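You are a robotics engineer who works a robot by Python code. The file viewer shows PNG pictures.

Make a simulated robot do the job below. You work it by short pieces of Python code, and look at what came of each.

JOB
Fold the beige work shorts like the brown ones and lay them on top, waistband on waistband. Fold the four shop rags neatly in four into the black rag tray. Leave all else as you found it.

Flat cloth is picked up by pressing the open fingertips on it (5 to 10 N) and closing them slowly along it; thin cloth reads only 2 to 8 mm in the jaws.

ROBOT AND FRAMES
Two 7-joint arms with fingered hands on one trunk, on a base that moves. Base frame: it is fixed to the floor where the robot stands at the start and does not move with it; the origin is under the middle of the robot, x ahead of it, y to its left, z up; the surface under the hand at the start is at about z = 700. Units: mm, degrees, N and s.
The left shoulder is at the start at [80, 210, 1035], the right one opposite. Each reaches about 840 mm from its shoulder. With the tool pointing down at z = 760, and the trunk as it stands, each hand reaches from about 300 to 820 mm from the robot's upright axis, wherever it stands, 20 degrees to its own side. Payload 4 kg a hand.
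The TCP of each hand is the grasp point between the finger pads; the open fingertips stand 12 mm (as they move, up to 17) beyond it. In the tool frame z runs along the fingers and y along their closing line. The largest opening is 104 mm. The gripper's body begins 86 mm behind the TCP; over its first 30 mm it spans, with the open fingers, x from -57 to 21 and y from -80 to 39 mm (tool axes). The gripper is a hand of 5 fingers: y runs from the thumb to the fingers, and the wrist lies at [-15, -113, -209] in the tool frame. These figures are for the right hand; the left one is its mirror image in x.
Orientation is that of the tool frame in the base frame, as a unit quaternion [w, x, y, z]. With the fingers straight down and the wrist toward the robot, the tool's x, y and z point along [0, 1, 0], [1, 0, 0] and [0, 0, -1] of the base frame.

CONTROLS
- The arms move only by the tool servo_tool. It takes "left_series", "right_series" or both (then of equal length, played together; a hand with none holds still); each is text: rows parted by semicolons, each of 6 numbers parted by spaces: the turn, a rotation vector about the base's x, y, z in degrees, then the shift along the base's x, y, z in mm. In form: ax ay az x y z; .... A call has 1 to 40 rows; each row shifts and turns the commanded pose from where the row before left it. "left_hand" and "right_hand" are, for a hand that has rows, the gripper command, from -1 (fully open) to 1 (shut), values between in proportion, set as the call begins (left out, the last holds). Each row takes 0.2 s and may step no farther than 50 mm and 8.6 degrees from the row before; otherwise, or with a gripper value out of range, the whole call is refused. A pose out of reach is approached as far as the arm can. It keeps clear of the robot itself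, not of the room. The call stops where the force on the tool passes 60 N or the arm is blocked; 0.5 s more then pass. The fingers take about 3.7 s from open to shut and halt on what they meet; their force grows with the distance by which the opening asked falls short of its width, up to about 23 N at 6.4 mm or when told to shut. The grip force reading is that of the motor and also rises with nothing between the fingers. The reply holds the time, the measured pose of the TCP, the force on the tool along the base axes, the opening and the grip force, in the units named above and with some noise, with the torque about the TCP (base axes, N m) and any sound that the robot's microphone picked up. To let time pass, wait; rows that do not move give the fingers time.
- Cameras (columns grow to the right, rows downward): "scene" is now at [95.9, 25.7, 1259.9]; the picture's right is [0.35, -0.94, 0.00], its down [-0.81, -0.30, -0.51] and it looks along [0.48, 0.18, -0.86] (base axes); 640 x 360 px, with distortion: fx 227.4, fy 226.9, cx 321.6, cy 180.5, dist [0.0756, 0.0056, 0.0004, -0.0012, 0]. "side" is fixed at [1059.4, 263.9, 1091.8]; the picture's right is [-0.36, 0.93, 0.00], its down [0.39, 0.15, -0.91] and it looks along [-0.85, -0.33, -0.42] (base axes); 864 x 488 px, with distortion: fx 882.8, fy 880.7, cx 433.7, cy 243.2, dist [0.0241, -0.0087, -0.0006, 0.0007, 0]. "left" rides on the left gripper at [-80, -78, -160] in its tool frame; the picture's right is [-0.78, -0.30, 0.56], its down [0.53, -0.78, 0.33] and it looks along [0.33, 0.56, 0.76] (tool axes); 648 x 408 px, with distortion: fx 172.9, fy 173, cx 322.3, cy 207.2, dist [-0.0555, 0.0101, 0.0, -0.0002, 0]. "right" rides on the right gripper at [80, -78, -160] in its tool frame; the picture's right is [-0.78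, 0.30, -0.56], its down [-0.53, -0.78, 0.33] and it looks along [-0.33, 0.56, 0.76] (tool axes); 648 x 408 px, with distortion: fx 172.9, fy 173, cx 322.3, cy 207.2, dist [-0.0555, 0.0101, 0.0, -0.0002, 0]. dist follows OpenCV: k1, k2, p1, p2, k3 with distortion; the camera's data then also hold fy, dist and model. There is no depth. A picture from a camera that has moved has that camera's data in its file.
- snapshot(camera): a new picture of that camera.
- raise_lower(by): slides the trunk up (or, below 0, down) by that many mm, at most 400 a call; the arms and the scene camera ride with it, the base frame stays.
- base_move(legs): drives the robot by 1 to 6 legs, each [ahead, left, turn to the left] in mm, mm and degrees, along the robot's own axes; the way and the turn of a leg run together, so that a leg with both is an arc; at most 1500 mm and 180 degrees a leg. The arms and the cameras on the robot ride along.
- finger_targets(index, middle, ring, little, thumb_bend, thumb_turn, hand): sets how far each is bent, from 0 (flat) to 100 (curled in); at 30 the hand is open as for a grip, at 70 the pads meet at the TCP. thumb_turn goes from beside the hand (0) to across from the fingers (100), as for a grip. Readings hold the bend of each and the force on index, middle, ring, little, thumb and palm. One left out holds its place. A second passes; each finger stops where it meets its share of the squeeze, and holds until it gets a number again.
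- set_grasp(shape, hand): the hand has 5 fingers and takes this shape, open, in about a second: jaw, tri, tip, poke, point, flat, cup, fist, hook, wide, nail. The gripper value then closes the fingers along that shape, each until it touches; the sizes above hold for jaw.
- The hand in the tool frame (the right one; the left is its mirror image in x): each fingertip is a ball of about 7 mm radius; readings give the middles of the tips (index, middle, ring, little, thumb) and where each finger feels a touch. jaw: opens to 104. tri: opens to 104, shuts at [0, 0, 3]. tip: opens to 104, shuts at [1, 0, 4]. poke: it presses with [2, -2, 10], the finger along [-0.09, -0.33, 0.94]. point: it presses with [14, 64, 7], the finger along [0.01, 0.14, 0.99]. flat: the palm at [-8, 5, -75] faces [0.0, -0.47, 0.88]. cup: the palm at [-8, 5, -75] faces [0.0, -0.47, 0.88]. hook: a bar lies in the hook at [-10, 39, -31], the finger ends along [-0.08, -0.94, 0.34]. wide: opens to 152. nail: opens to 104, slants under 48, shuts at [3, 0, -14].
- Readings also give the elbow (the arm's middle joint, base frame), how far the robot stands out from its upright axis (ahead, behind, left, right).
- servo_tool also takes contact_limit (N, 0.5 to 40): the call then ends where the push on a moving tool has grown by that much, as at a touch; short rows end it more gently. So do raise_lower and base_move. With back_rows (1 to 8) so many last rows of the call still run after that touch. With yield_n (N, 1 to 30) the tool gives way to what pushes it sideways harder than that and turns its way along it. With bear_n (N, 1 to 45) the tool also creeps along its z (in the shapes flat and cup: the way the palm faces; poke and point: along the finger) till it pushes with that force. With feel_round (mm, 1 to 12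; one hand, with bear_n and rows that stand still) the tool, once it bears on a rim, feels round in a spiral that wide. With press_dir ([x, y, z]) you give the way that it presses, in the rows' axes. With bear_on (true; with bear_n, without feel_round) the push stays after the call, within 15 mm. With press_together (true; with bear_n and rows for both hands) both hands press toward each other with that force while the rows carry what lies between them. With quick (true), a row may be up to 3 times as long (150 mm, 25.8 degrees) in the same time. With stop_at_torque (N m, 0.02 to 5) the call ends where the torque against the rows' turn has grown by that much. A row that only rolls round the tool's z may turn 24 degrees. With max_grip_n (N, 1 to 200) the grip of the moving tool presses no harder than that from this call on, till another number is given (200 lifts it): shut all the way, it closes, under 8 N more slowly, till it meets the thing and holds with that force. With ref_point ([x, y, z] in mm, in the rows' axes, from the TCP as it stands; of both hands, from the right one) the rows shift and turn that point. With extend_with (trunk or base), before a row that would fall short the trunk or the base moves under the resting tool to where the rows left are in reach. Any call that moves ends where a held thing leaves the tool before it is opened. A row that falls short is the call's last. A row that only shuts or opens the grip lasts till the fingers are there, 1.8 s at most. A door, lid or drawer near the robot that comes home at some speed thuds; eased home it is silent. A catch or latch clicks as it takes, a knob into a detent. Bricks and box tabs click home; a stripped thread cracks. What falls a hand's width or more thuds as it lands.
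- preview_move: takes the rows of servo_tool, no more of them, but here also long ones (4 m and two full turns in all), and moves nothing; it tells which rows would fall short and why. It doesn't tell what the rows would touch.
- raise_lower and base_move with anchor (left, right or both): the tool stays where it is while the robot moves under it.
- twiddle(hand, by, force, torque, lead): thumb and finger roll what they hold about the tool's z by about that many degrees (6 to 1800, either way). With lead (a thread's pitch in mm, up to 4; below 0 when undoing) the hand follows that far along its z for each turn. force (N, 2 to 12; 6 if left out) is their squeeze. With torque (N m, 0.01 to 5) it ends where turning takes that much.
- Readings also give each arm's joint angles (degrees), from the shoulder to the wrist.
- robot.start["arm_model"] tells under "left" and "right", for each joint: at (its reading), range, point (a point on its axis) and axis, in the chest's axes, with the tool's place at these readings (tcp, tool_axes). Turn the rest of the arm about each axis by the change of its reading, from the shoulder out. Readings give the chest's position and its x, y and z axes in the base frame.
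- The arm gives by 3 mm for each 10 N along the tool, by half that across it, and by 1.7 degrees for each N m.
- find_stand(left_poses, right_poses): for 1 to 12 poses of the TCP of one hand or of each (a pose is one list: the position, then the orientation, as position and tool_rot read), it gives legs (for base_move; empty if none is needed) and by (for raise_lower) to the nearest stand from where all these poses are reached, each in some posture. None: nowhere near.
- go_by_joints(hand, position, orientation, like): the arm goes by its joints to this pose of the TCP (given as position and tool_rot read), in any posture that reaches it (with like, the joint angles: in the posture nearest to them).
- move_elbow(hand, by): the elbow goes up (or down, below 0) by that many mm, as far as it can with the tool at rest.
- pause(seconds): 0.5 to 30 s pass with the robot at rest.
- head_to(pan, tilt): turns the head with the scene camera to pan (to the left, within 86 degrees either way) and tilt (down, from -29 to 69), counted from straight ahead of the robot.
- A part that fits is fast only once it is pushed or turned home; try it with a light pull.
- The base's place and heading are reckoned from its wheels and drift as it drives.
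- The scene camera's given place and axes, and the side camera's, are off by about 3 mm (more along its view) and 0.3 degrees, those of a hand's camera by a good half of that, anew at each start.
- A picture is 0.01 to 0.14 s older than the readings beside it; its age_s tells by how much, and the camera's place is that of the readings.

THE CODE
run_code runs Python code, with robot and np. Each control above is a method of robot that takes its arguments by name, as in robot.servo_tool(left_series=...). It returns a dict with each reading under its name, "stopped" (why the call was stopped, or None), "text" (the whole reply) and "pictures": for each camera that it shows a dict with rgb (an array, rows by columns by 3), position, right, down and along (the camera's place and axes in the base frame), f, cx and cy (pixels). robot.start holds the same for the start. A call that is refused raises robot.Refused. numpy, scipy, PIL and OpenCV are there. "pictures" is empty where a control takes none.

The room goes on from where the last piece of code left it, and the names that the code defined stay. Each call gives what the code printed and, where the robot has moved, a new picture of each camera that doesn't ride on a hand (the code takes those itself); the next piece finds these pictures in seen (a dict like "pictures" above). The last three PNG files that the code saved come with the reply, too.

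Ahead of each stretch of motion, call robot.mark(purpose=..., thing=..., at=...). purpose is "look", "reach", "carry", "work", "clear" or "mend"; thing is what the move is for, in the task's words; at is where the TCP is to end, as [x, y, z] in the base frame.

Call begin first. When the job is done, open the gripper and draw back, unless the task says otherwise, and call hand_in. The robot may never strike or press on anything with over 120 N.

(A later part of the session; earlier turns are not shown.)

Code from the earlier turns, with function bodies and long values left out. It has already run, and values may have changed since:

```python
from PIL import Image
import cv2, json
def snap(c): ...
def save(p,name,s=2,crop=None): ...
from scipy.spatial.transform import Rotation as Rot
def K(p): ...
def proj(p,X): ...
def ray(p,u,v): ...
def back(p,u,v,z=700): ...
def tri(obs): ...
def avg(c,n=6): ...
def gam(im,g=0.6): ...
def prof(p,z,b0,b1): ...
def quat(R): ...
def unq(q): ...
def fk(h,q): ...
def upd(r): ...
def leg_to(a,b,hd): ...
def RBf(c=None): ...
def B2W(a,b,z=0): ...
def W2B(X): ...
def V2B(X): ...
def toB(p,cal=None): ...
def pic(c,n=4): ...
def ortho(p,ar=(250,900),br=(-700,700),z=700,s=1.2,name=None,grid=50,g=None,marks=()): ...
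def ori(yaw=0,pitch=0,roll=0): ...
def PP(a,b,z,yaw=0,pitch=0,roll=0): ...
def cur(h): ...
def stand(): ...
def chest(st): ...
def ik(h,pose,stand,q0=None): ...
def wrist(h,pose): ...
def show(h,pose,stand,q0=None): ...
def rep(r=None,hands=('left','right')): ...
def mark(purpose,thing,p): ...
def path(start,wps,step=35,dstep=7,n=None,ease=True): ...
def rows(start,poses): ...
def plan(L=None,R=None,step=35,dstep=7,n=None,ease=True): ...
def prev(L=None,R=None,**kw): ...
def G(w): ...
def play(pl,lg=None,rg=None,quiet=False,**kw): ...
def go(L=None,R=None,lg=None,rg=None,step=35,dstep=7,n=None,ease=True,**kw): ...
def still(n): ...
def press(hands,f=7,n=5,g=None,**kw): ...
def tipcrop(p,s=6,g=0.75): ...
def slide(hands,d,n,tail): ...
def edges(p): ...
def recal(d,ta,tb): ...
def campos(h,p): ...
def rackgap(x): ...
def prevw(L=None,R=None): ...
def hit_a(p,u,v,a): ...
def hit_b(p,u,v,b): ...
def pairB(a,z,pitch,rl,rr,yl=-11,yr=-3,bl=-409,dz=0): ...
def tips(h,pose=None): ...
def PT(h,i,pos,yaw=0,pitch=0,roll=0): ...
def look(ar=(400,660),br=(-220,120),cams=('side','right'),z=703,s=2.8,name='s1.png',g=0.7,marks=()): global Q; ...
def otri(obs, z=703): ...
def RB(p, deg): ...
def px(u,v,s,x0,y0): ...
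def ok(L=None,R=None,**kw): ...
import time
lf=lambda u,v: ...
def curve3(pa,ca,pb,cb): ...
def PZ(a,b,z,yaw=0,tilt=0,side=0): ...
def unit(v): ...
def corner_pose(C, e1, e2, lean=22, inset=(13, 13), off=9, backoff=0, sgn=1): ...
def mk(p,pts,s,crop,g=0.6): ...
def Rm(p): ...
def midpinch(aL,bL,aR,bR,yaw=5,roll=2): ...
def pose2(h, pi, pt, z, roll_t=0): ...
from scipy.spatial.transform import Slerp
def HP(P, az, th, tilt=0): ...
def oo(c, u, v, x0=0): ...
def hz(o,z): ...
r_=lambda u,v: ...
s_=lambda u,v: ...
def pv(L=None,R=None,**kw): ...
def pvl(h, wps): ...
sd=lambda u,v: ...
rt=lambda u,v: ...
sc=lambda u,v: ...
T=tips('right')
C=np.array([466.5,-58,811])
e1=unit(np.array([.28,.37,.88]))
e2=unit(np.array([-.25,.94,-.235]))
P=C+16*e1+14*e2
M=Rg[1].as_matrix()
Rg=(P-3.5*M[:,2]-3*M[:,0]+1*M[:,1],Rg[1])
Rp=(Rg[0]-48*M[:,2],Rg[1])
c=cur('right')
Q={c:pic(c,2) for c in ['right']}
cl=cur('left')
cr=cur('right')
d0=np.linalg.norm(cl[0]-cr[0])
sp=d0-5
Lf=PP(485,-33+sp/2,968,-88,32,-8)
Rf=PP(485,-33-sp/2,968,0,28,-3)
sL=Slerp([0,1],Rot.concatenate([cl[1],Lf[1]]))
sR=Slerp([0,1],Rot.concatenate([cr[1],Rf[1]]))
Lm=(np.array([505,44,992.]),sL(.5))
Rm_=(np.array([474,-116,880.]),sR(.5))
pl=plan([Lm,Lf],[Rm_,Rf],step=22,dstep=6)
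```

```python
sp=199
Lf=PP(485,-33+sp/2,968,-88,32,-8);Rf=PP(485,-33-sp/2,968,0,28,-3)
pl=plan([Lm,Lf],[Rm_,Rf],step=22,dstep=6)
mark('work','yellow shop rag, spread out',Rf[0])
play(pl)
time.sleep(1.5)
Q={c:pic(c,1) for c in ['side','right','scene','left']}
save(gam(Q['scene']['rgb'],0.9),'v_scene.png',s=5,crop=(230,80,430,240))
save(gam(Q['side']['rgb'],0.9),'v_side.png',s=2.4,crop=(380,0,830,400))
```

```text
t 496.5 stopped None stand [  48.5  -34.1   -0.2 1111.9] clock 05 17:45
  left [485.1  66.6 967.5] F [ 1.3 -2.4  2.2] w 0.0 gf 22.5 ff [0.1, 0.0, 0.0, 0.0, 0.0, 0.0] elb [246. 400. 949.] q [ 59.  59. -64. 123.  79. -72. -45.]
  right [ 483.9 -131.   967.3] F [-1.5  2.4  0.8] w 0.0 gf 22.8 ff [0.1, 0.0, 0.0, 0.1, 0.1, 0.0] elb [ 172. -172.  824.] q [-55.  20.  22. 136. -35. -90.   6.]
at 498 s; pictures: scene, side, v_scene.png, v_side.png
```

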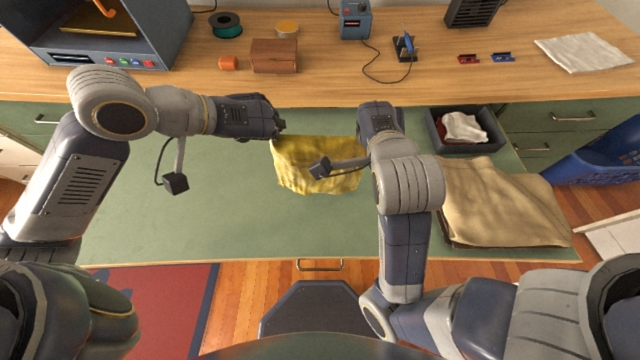

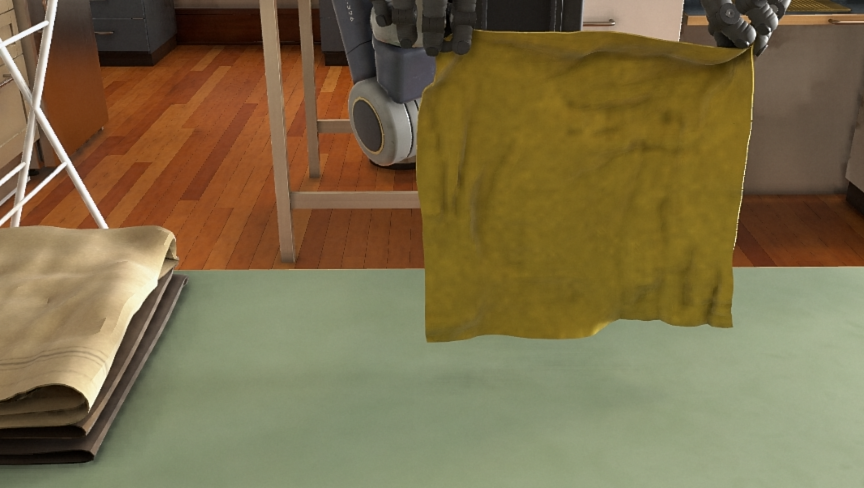

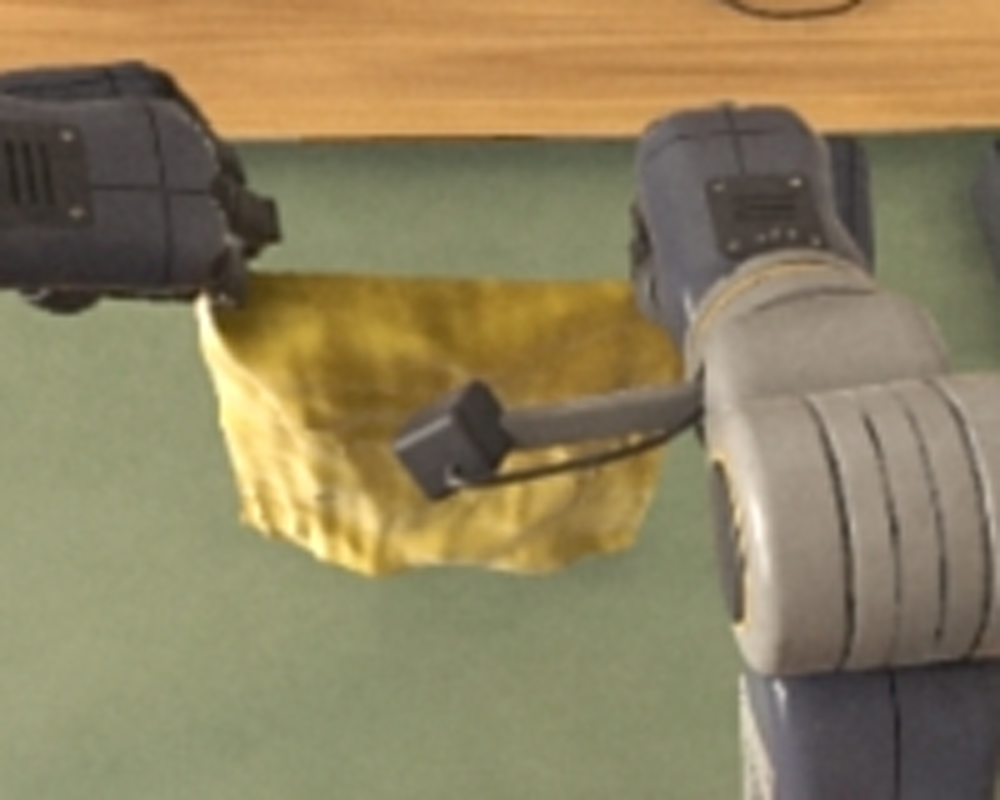

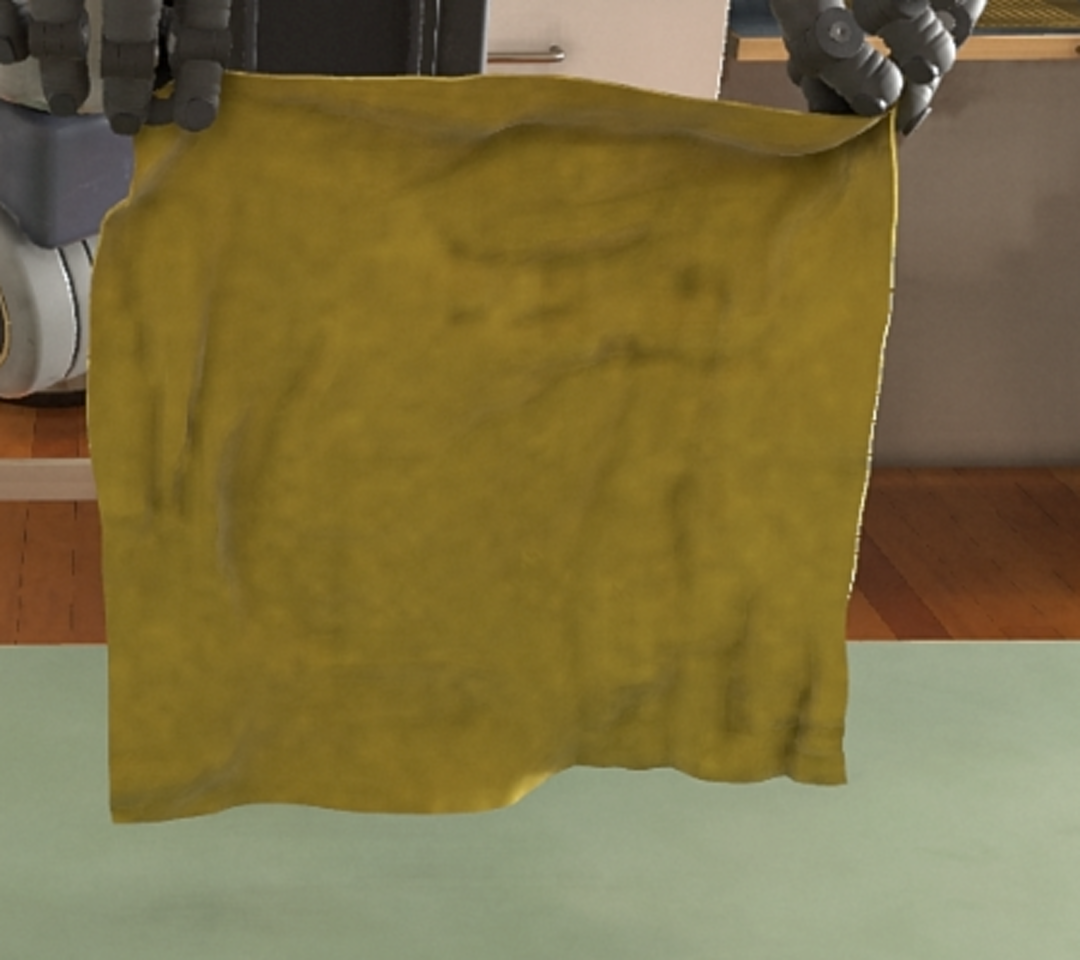

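```python
W=[(455,942,32,28),(468,916,31,27),(580,810,26,17),(682,736,22,7),(710,718,20,3)]
Lw=[PP(a,66,z+1,-88,p,-5) for a,z,p,p2 in W];Rw=[PP(a,-131,z-1,0,p2,-3) for a,z,p,p2 in W]
print(ok(Lw,Rw,step=26))
mark('work','yellow shop rag, laid flat',Lw[-1][0])
go(Lw,Rw,step=26)
mark('clear','yellow shop rag',(612,78,740))
go([PP(711,76,721,-88,20,-5)],[PP(722,-132,718,0,3,-3)],lg=G(54),rg=G(54),n=5,quiet=True)
mark('reach','yellow shop rag, middles of the side edges',(612,78,740))
Lh=[PP(706,78,750,-76,18,-4),PP(660,76,758,-38,8,-3),PP(608,72,742,-3,0,-4)]
Rh=[PP(720,-134,744,0,3,-1),PP(668,-134,754,2,1,2),PP(608,-134,742,3,0,4)]
print(ok(Lh,Rh,step=25))
go(Lh,Rh,step=25)
look(ar=(440,780),br=(-200,140),cams=('left','right'),z=702,s=2.6)
QF=dict(Q)
Q['scene']=pic('scene');Q['side']=pic('side')
Image.fromarray(np.hstack([ortho(Q[c],ar=(440,780),br=(-200,140),z=702,s=2.2,g=0.8) for c in ['scene','side']])).save('s2.png')
```

```text
(True, 'every row is in reach')
t 502.2 stopped None stand [  48.6  -34.2   -0.2 1112.5] clock 05 17:45
  left [710.8  65.9 719.7] F [-0.  -3.   1.5] w 0.0 gf 22.8 ff [0.0, 0.0, 0.1, 0.0, 0.0, 0.0] elb [360. 278. 946.] q [ 21.  58. -61.  38.  92. -58. -98.]
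  right [ 711.1 -132.   717.6] F [-2.4  1.4  1.5] w 0.0 gf 22.9 ff [0.0, 0.0, 0.0, 0.0, 0.0, 0.0] elb [ 286. -147.  875.] q [-30.  41.  31.  59. -25. -55.   3.]
(True, 'every row is in reach')
t 507.0 stopped None stand [  48.5  -34.1   -0.2 1112. ] clock 05 17:46
  left [607.7  71.6 743. ] F [ 2.1 -0.1  3.4] w 53.4 gf 0.1 ff [0.0, 0.0, 0.1, 0.0, 0.1, 0.0] elb [277. 302. 881.] q [ 36.  41. -72.  89.  20. -69.  40.]
  right [ 607.9 -135.   742.4] F [ 0.5 -0.2  1.2] w 53.2 gf 0.1 ff [0.1, 0.0, 0.0, 0.0, 0.0, 0.0] elb [ 215. -164.  835.] q [-38.  26.  36.  88. -11. -72.  -1.]
at 507 s; pictures: scene, side, s1.png, s2.png
```

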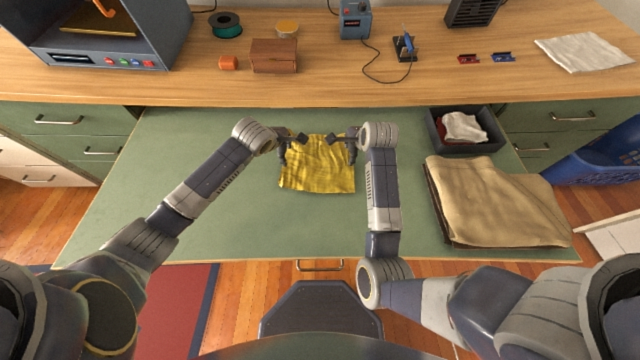

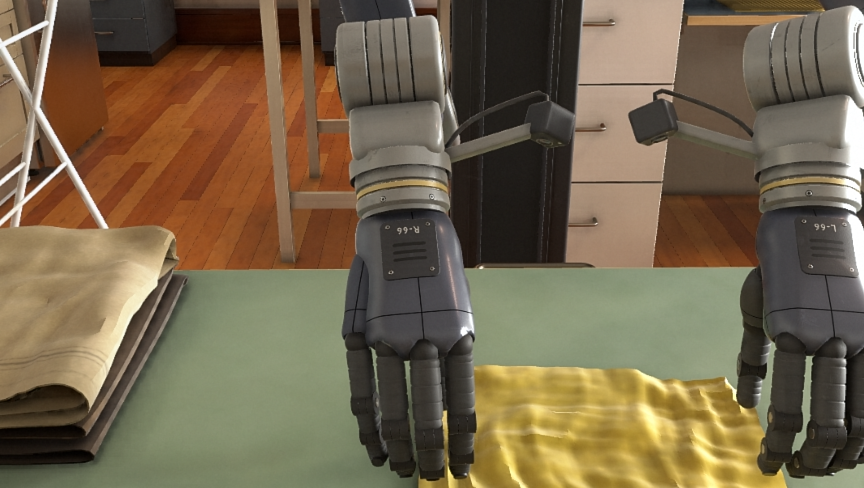

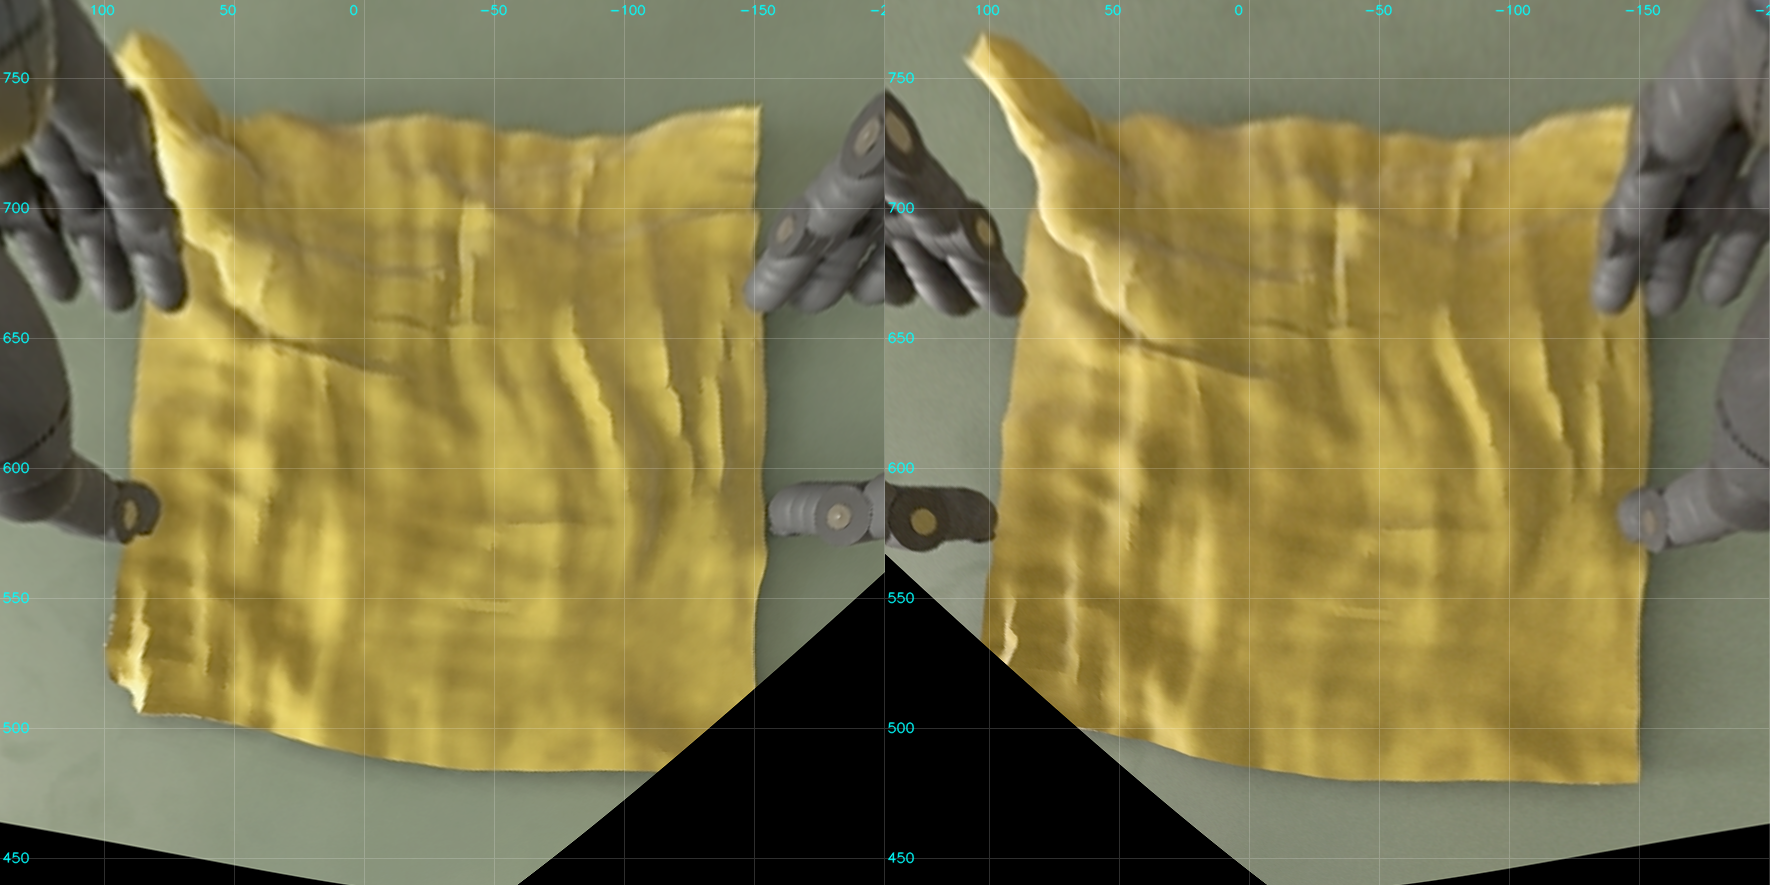

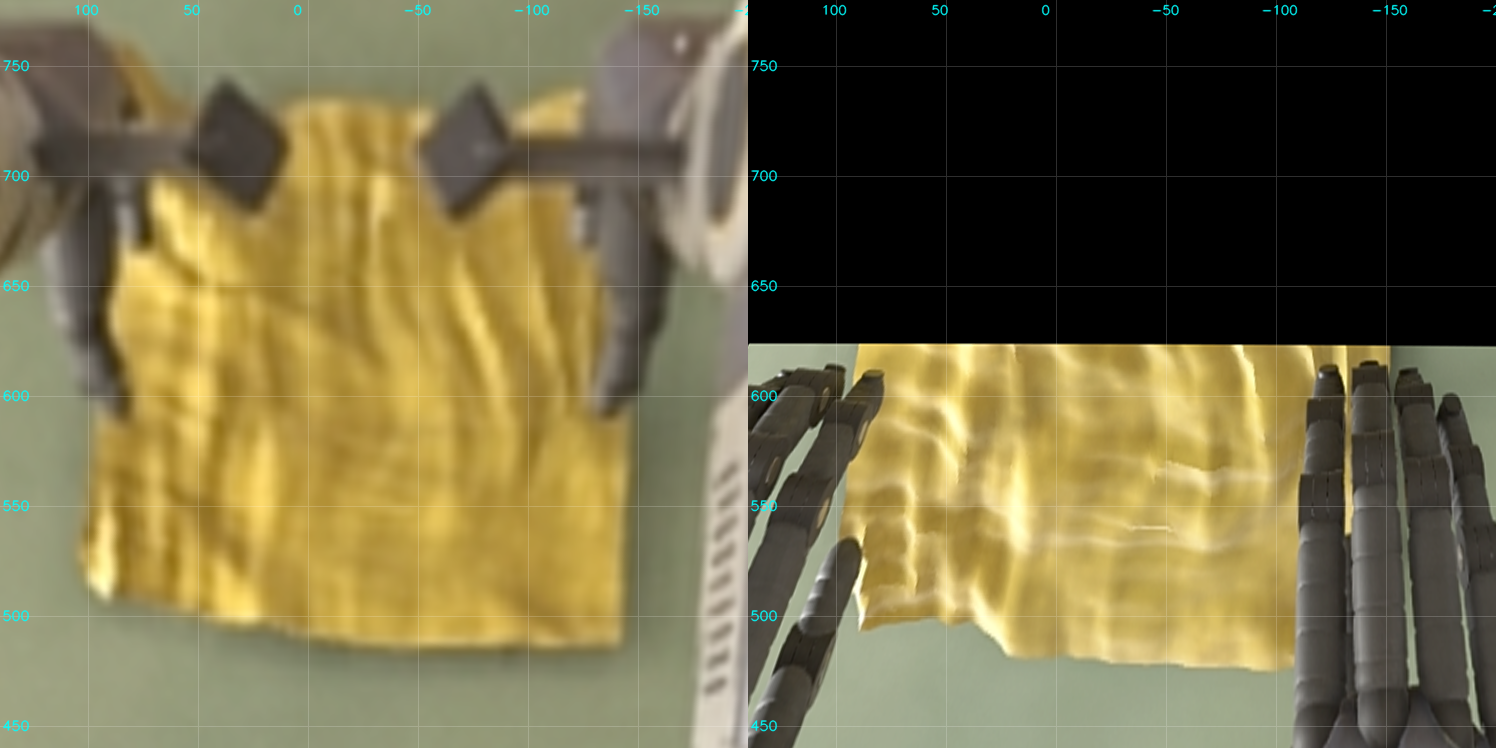

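```python
print(Q['left']['position'],Q['right']['position'])
for nm,l,r in [('FL tip',(767,88),(767,102)),('FL tip2',(756,95),(757,109)),('FR',(739,-152),(739,-148)),('crease',(650,38),(649,43)),('ridge',(702,-43),(701,-38))]:
    print(nm,otri([(Q['left'],l),(Q['right'],r)],z=702))
print('NL',otri([(Q['left'],(506,87)),(Q['scene'],(508,93-5)),(Q['side'],(494,89))],z=702))
print('NL',otri([(Q['left'],(518,98)),(Q['scene'],(518,103-5))],z=702))
save(gam(Q['left']['rgb'],0.9),'v_left.png',s=5,crop=(250,120,480,360))
save(gam(Q['right']['rgb'],0.9),'v_right.png',s=6,crop=(110,40,290,200))
save(gam(Q['side']['rgb'],0.9),'v_side.png',s=6,crop=(620,350,820,488))
```

```text
[527.2   7.1 909.2] [525.9 -69.2 907.9]
FL tip (array([729.7,  75.5, 734. ]), array([0.1, 0.1]))
FL tip2 (array([721.5,  81.7, 733.4]), array([0.1, 0.1]))
FR (array([ 728.4, -144.1,  712.3]), array([0., 0.]))
crease (array([641.8,  36. , 715. ]), array([0.5, 0.5]))
ridge (array([690.8, -39.9, 714.6]), array([0.4, 0.4]))
NL (array([505.2,  85.4, 708.4]), array([1.6, 1.6, 1.1]))
NL (array([518.,  98., 702.]), array([0., 0.]))
at 507 s; pictures: v_left.png, v_right.png, v_side.png
```

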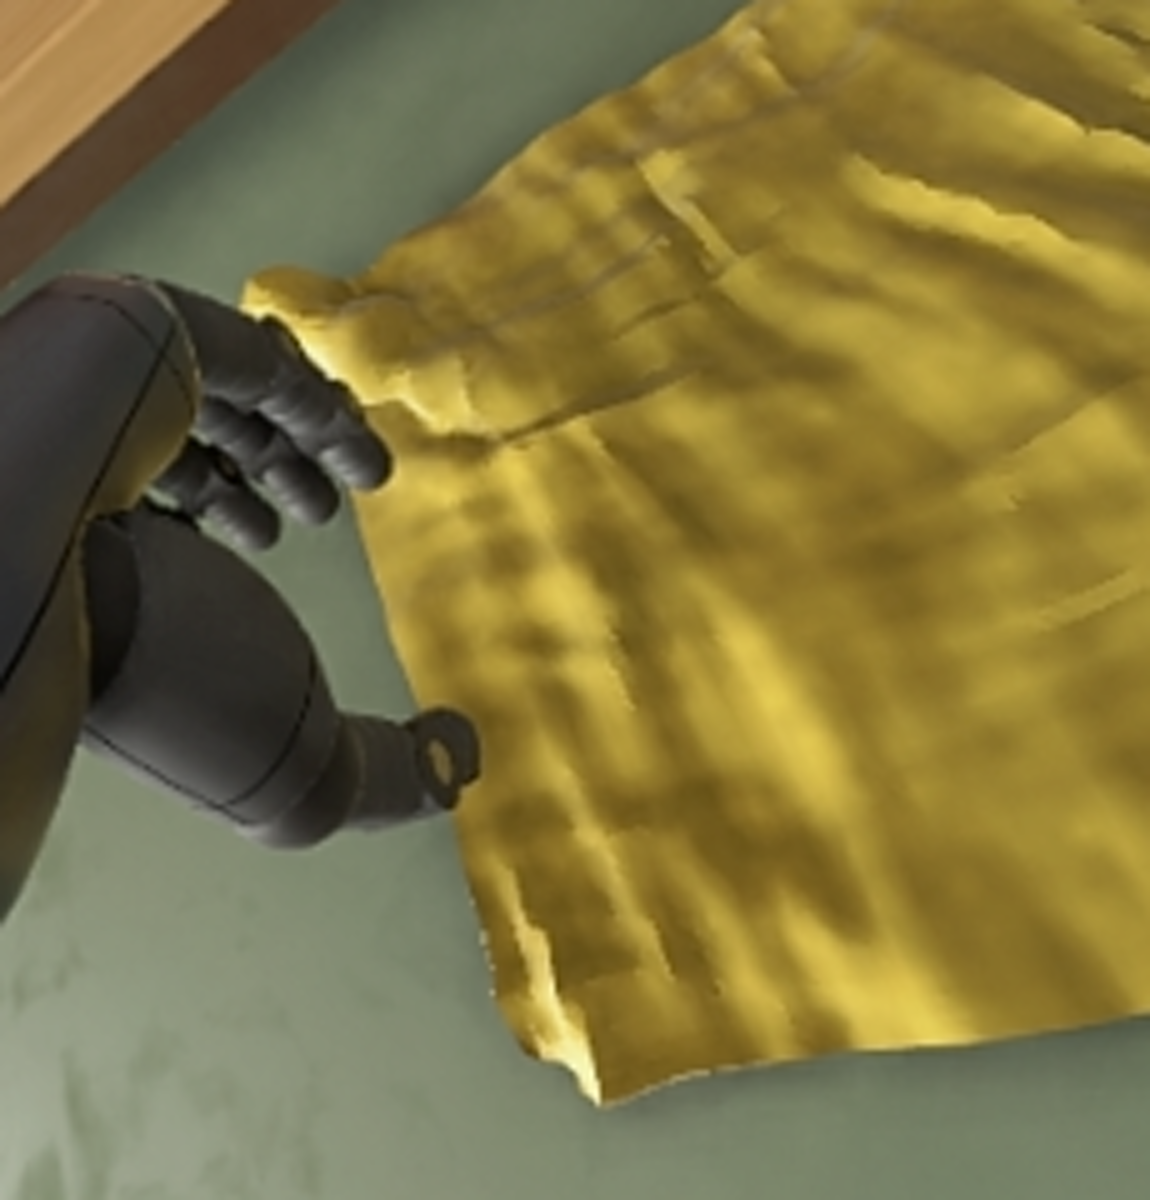

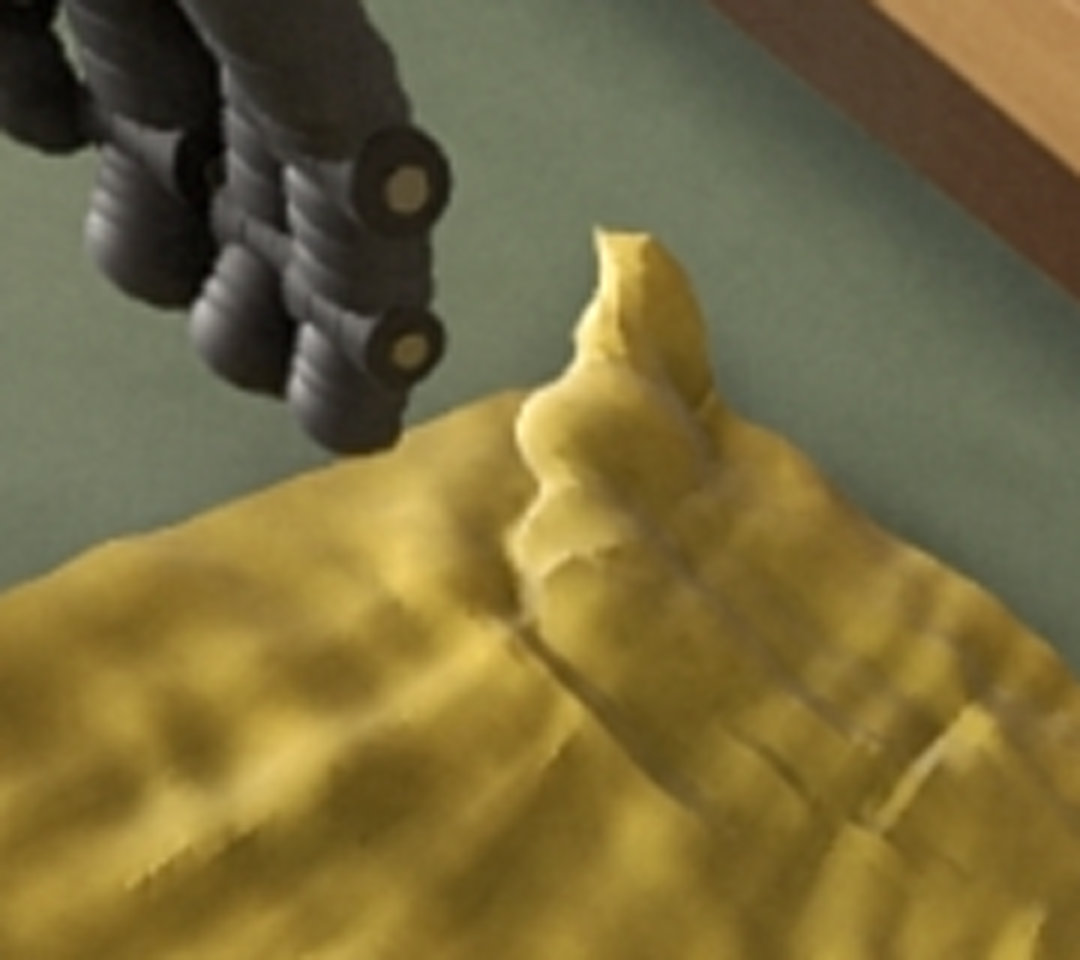

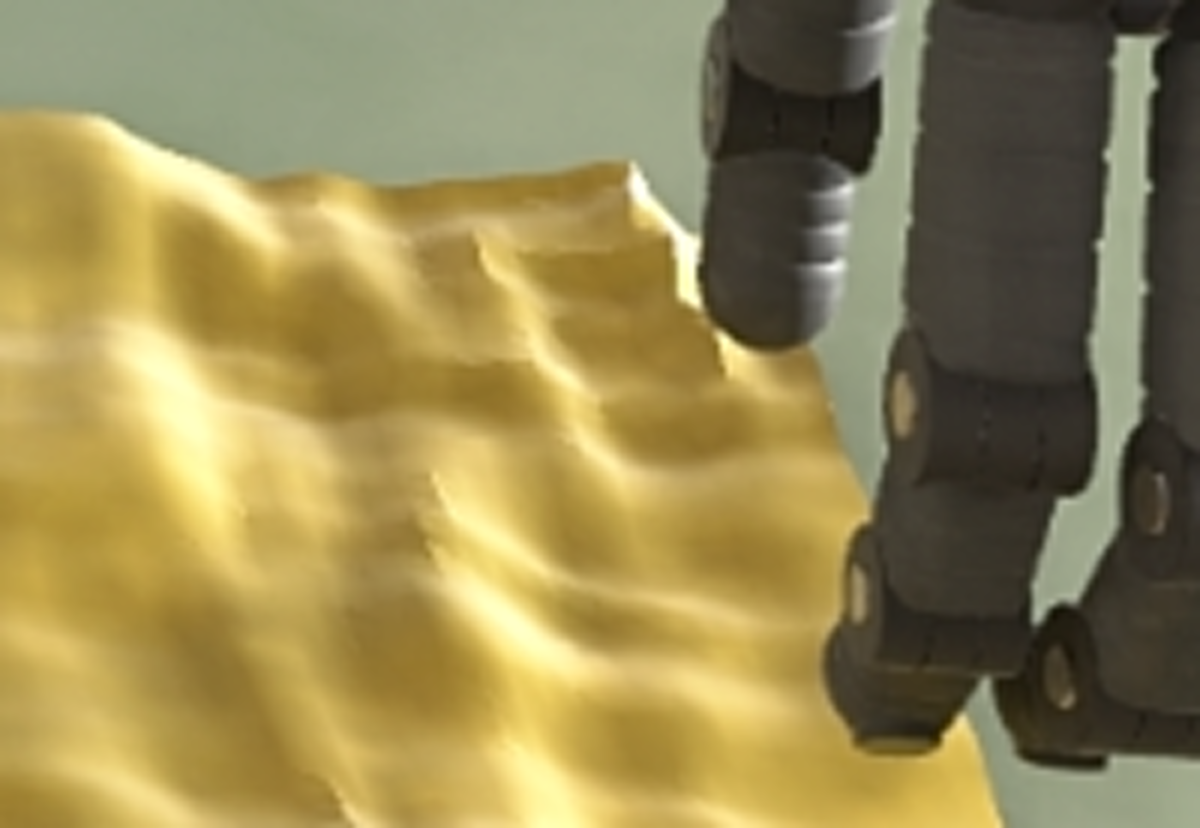

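```python
PL=PZ(627.5,73,715.5,-7,0,-3);PR=PZ(604.5,-134,715,-1,0,3)
print(ok([PL],[PR]))
mark('reach','yellow shop rag, middles of the side edges',(627,73,713))
go([PZ(627.5,73,730,-7,0,-3),PL],[PZ(604.5,-134,730,-1,0,3),PR],n=5,quiet=True)
press(['left','right'],9,4)
print(tips('left')[[0,1,4]].round(1).tolist(),tips('right')[[0,1,4]].round(1).tolist())
Q={c:pic(c,2) for c in ['left','right']}
a=cv2.resize(gam(Q['left']['rgb'],0.9)[150:340,230:450],None,fx=4,fy=4,interpolation=cv2.INTER_CUBIC)
b=cv2.resize(gam(Q['right']['rgb'],0.9)[150:340,200:420],None,fx=4,fy=4,interpolation=cv2.INTER_CUBIC)
Image.fromarray(np.hstack([a,b])).save('s1.png')
```

```text
(True, 'every row is in reach')
t 509.7 stopped None stand [  48.5  -34.1   -0.2 1112.2] clock 05 17:47
  left [627.6  73.2 712.5] F [0.8 0.6 8.9] w 54.2 gf 0.0 ff [0.0, 0.1, 0.0, 0.0, 0.1, 0.0] elb [282. 298. 882.] q [ 34.  41. -72.  80.  22. -61.  34.]
  right [ 604.5 -133.3  712.8] F [ 0.2 -0.9  7.7] w 54.0 gf 0.1 ff [0.1, 0.1, 0.1, 0.0, 0.1, 0.1] elb [ 201. -171.  830.] q [-40.  23.  35.  85. -14. -66.   5.]
[[661.2, 63.6, 709.2], [662.1, 79.8, 708.9], [591.9, 77.3, 709.6]] [[638.6, -127.9, 709.5], [638.8, -144.9, 708.6], [569.3, -133.0, 709.5]]
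at 510 s; pictures: scene, side, s1.png
```

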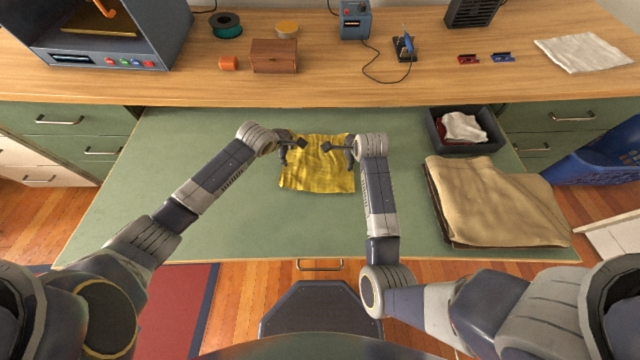

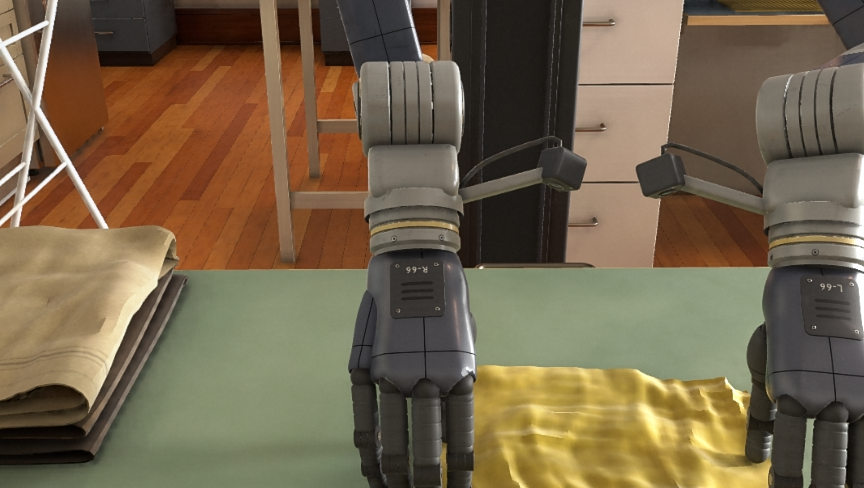

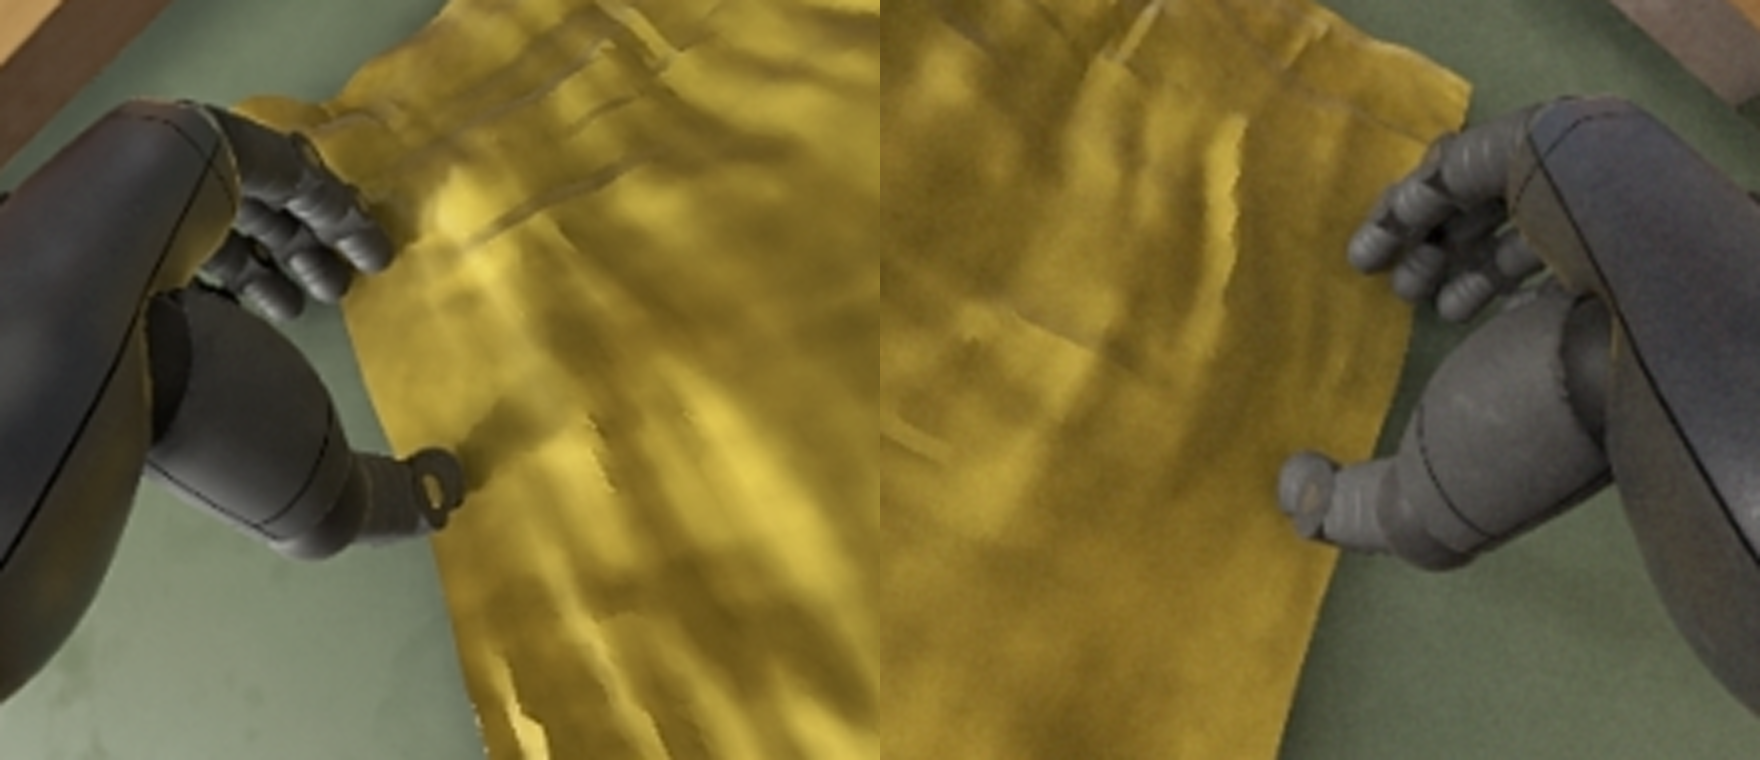

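```python
press(['left','right'],9,3,g=1)
Q={c:pic(c,2) for c in ['left','right']}
a=cv2.resize(gam(Q['left']['rgb'],0.9)[150:340,230:450],None,fx=4,fy=4,interpolation=cv2.INTER_CUBIC)
b=cv2.resize(gam(Q['right']['rgb'],0.9)[150:340,200:420],None,fx=4,fy=4,interpolation=cv2.INTER_CUBIC)
Image.fromarray(np.hstack([a,b])).save('s1.png')
print(np.linalg.norm(cur('left')[0]-cur('right')[0]))
```

```text
t 513.2 stopped None stand [  48.5  -34.1   -0.2 1112.1] clock 05 17:48
  left [627.6  72.7 712.4] F [ 0.4  1.3 10.1] w 0.0 gf 23.3 ff [0.1, 0.0, 0.1, 0.1, 0.0, 0.0] elb [282. 297. 882.] q [ 34.  41. -72.  80.  22. -61.  34.]
  right [ 605.3 -133.5  713.1] F [-0.7 -0.8  8.8] w 0.0 gf 23.0 ff [0.0, 0.1, 0.1, 0.0, 0.1, 0.0] elb [ 203. -170.  831.] q [-40.  24.  35.  84. -14. -66.   5.]
207.47081722497742
at 513 s; pictures: scene, side, s1.png
```

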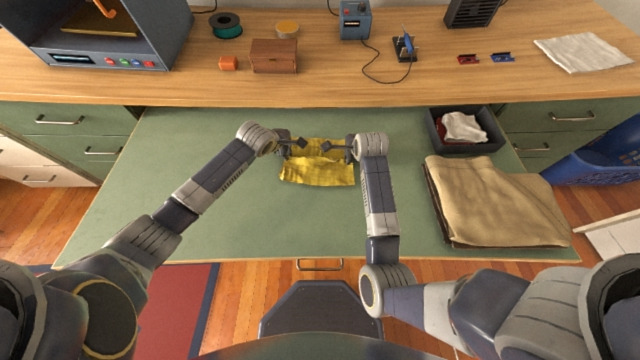

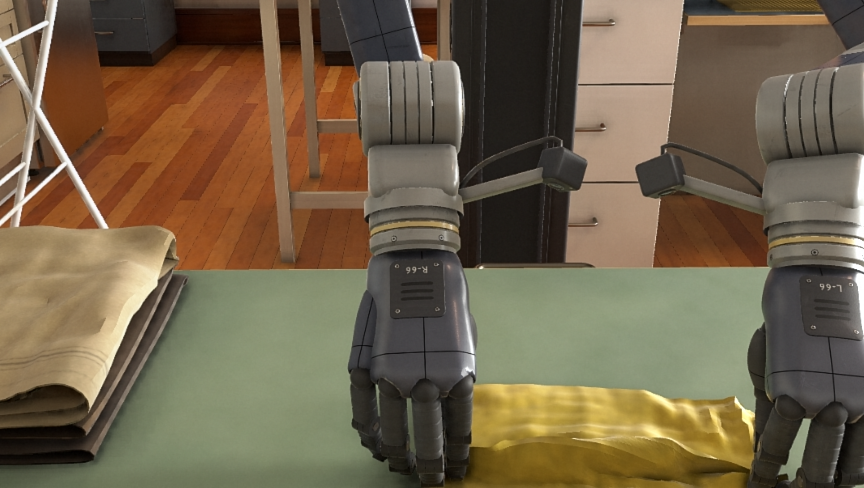

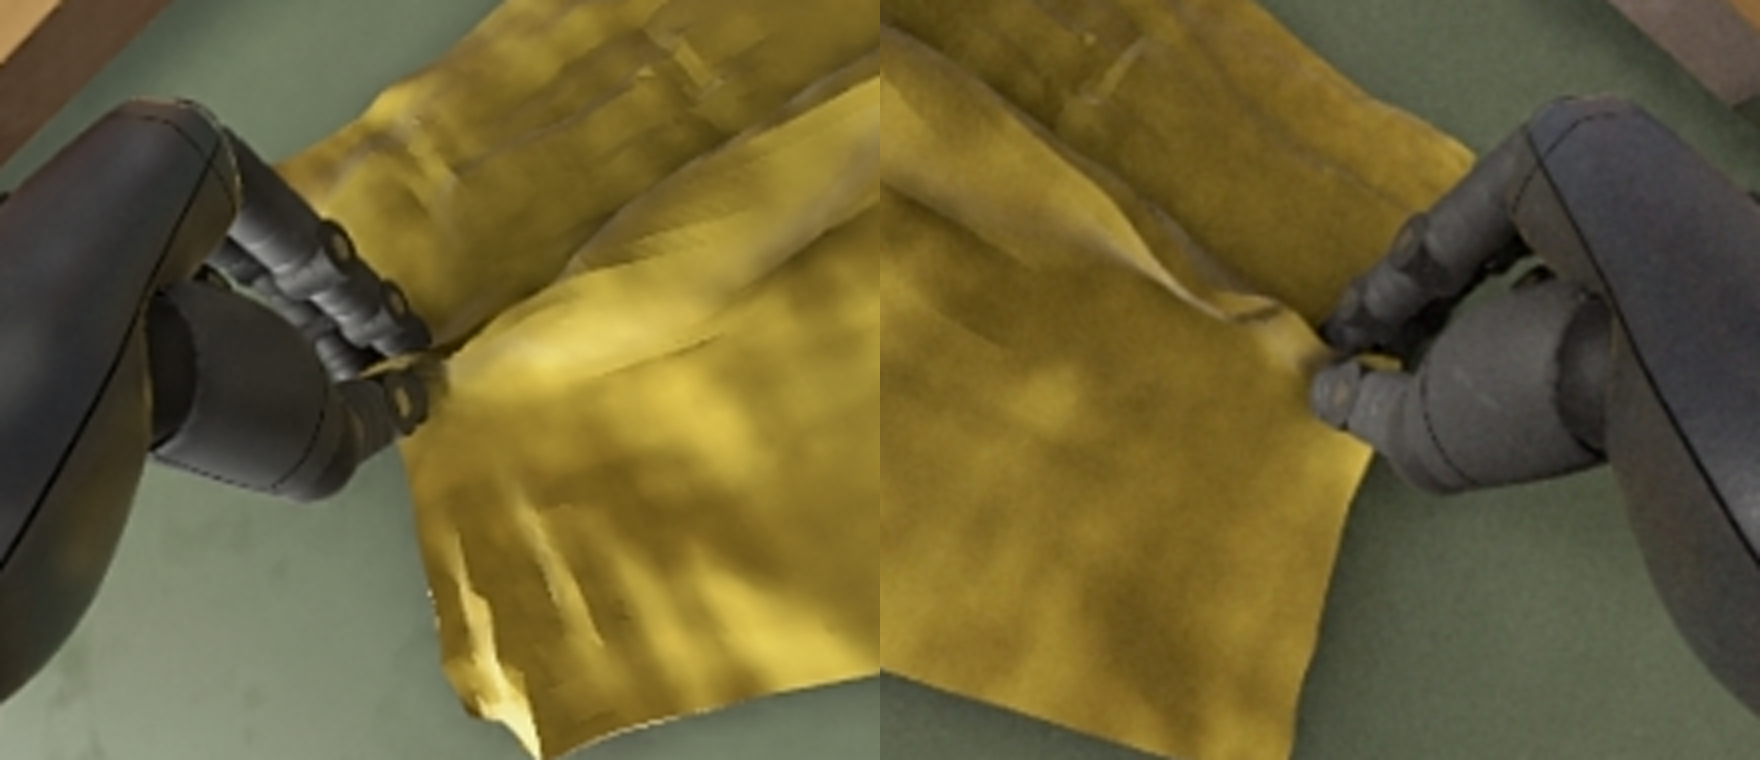

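```python
def pair(a,b,z,rot,pitch,sp=207.5):
    d=np.array([-np.sin(np.radians(rot)),np.cos(np.radians(rot))])*sp/2
    return PZ(a+d[0],b+d[1],z,rot-1,pitch,-3),PZ(a-d[0],b-d[1],z,rot+5,pitch,3)
W=[(615,-31,738,-6,0),(570,-62,806,-3,2),(486,-127,846,0,4)]
Lw=[pair(*w)[0] for w in W];Rw=[pair(*w)[1] for w in W]
print(ok(Lw,Rw,step=20))
mark('work','yellow shop rag, first fold',Lw[-1][0])
go(Lw,Rw,step=20)
time.sleep(1.2)
Q={c:pic(c,2) for c in ['left','right','scene','side']}
a=cv2.resize(gam(Q['left']['rgb'],0.9)[120:380,260:560],None,fx=3,fy=3,interpolation=cv2.INTER_CUBIC)
b=cv2.resize(gam(Q['right']['rgb'],0.9)[120:380,90:390],None,fx=3,fy=3,interpolation=cv2.INTER_CUBIC)
Image.fromarray(np.hstack([a,b])).save('s1.png')
save(gam(Q['side']['rgb'],0.9),'v_side.png',s=3.4,crop=(250,150,680,400))
```

```text
(True, 'every row is in reach')
t 517.1 stopped None stand [  48.5  -34.1   -0.2 1112.2] clock 05 17:48
  left [485.7 -23.  841.5] F [0.9 0.1 1.9] w 0.0 gf 22.5 ff [0.0, 0.0, 0.0, 0.1, 0.0, 0.0] elb [310. 257. 884.] q [  20.   42.  -73.  115.    8. -101.   62.]
  right [ 485.3 -230.7  843.2] F [ 0.3 -0.9  1.6] w 0.0 gf 22.2 ff [0.1, 0.0, 0.1, 0.0, 0.0, 0.1] elb [ 173. -203.  818.] q [-32.  14.  41. 125.   4. -97. -14.]
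  off target left 4.5 0.5
at 518 s; pictures: scene, side, s1.png, v_side.png
```

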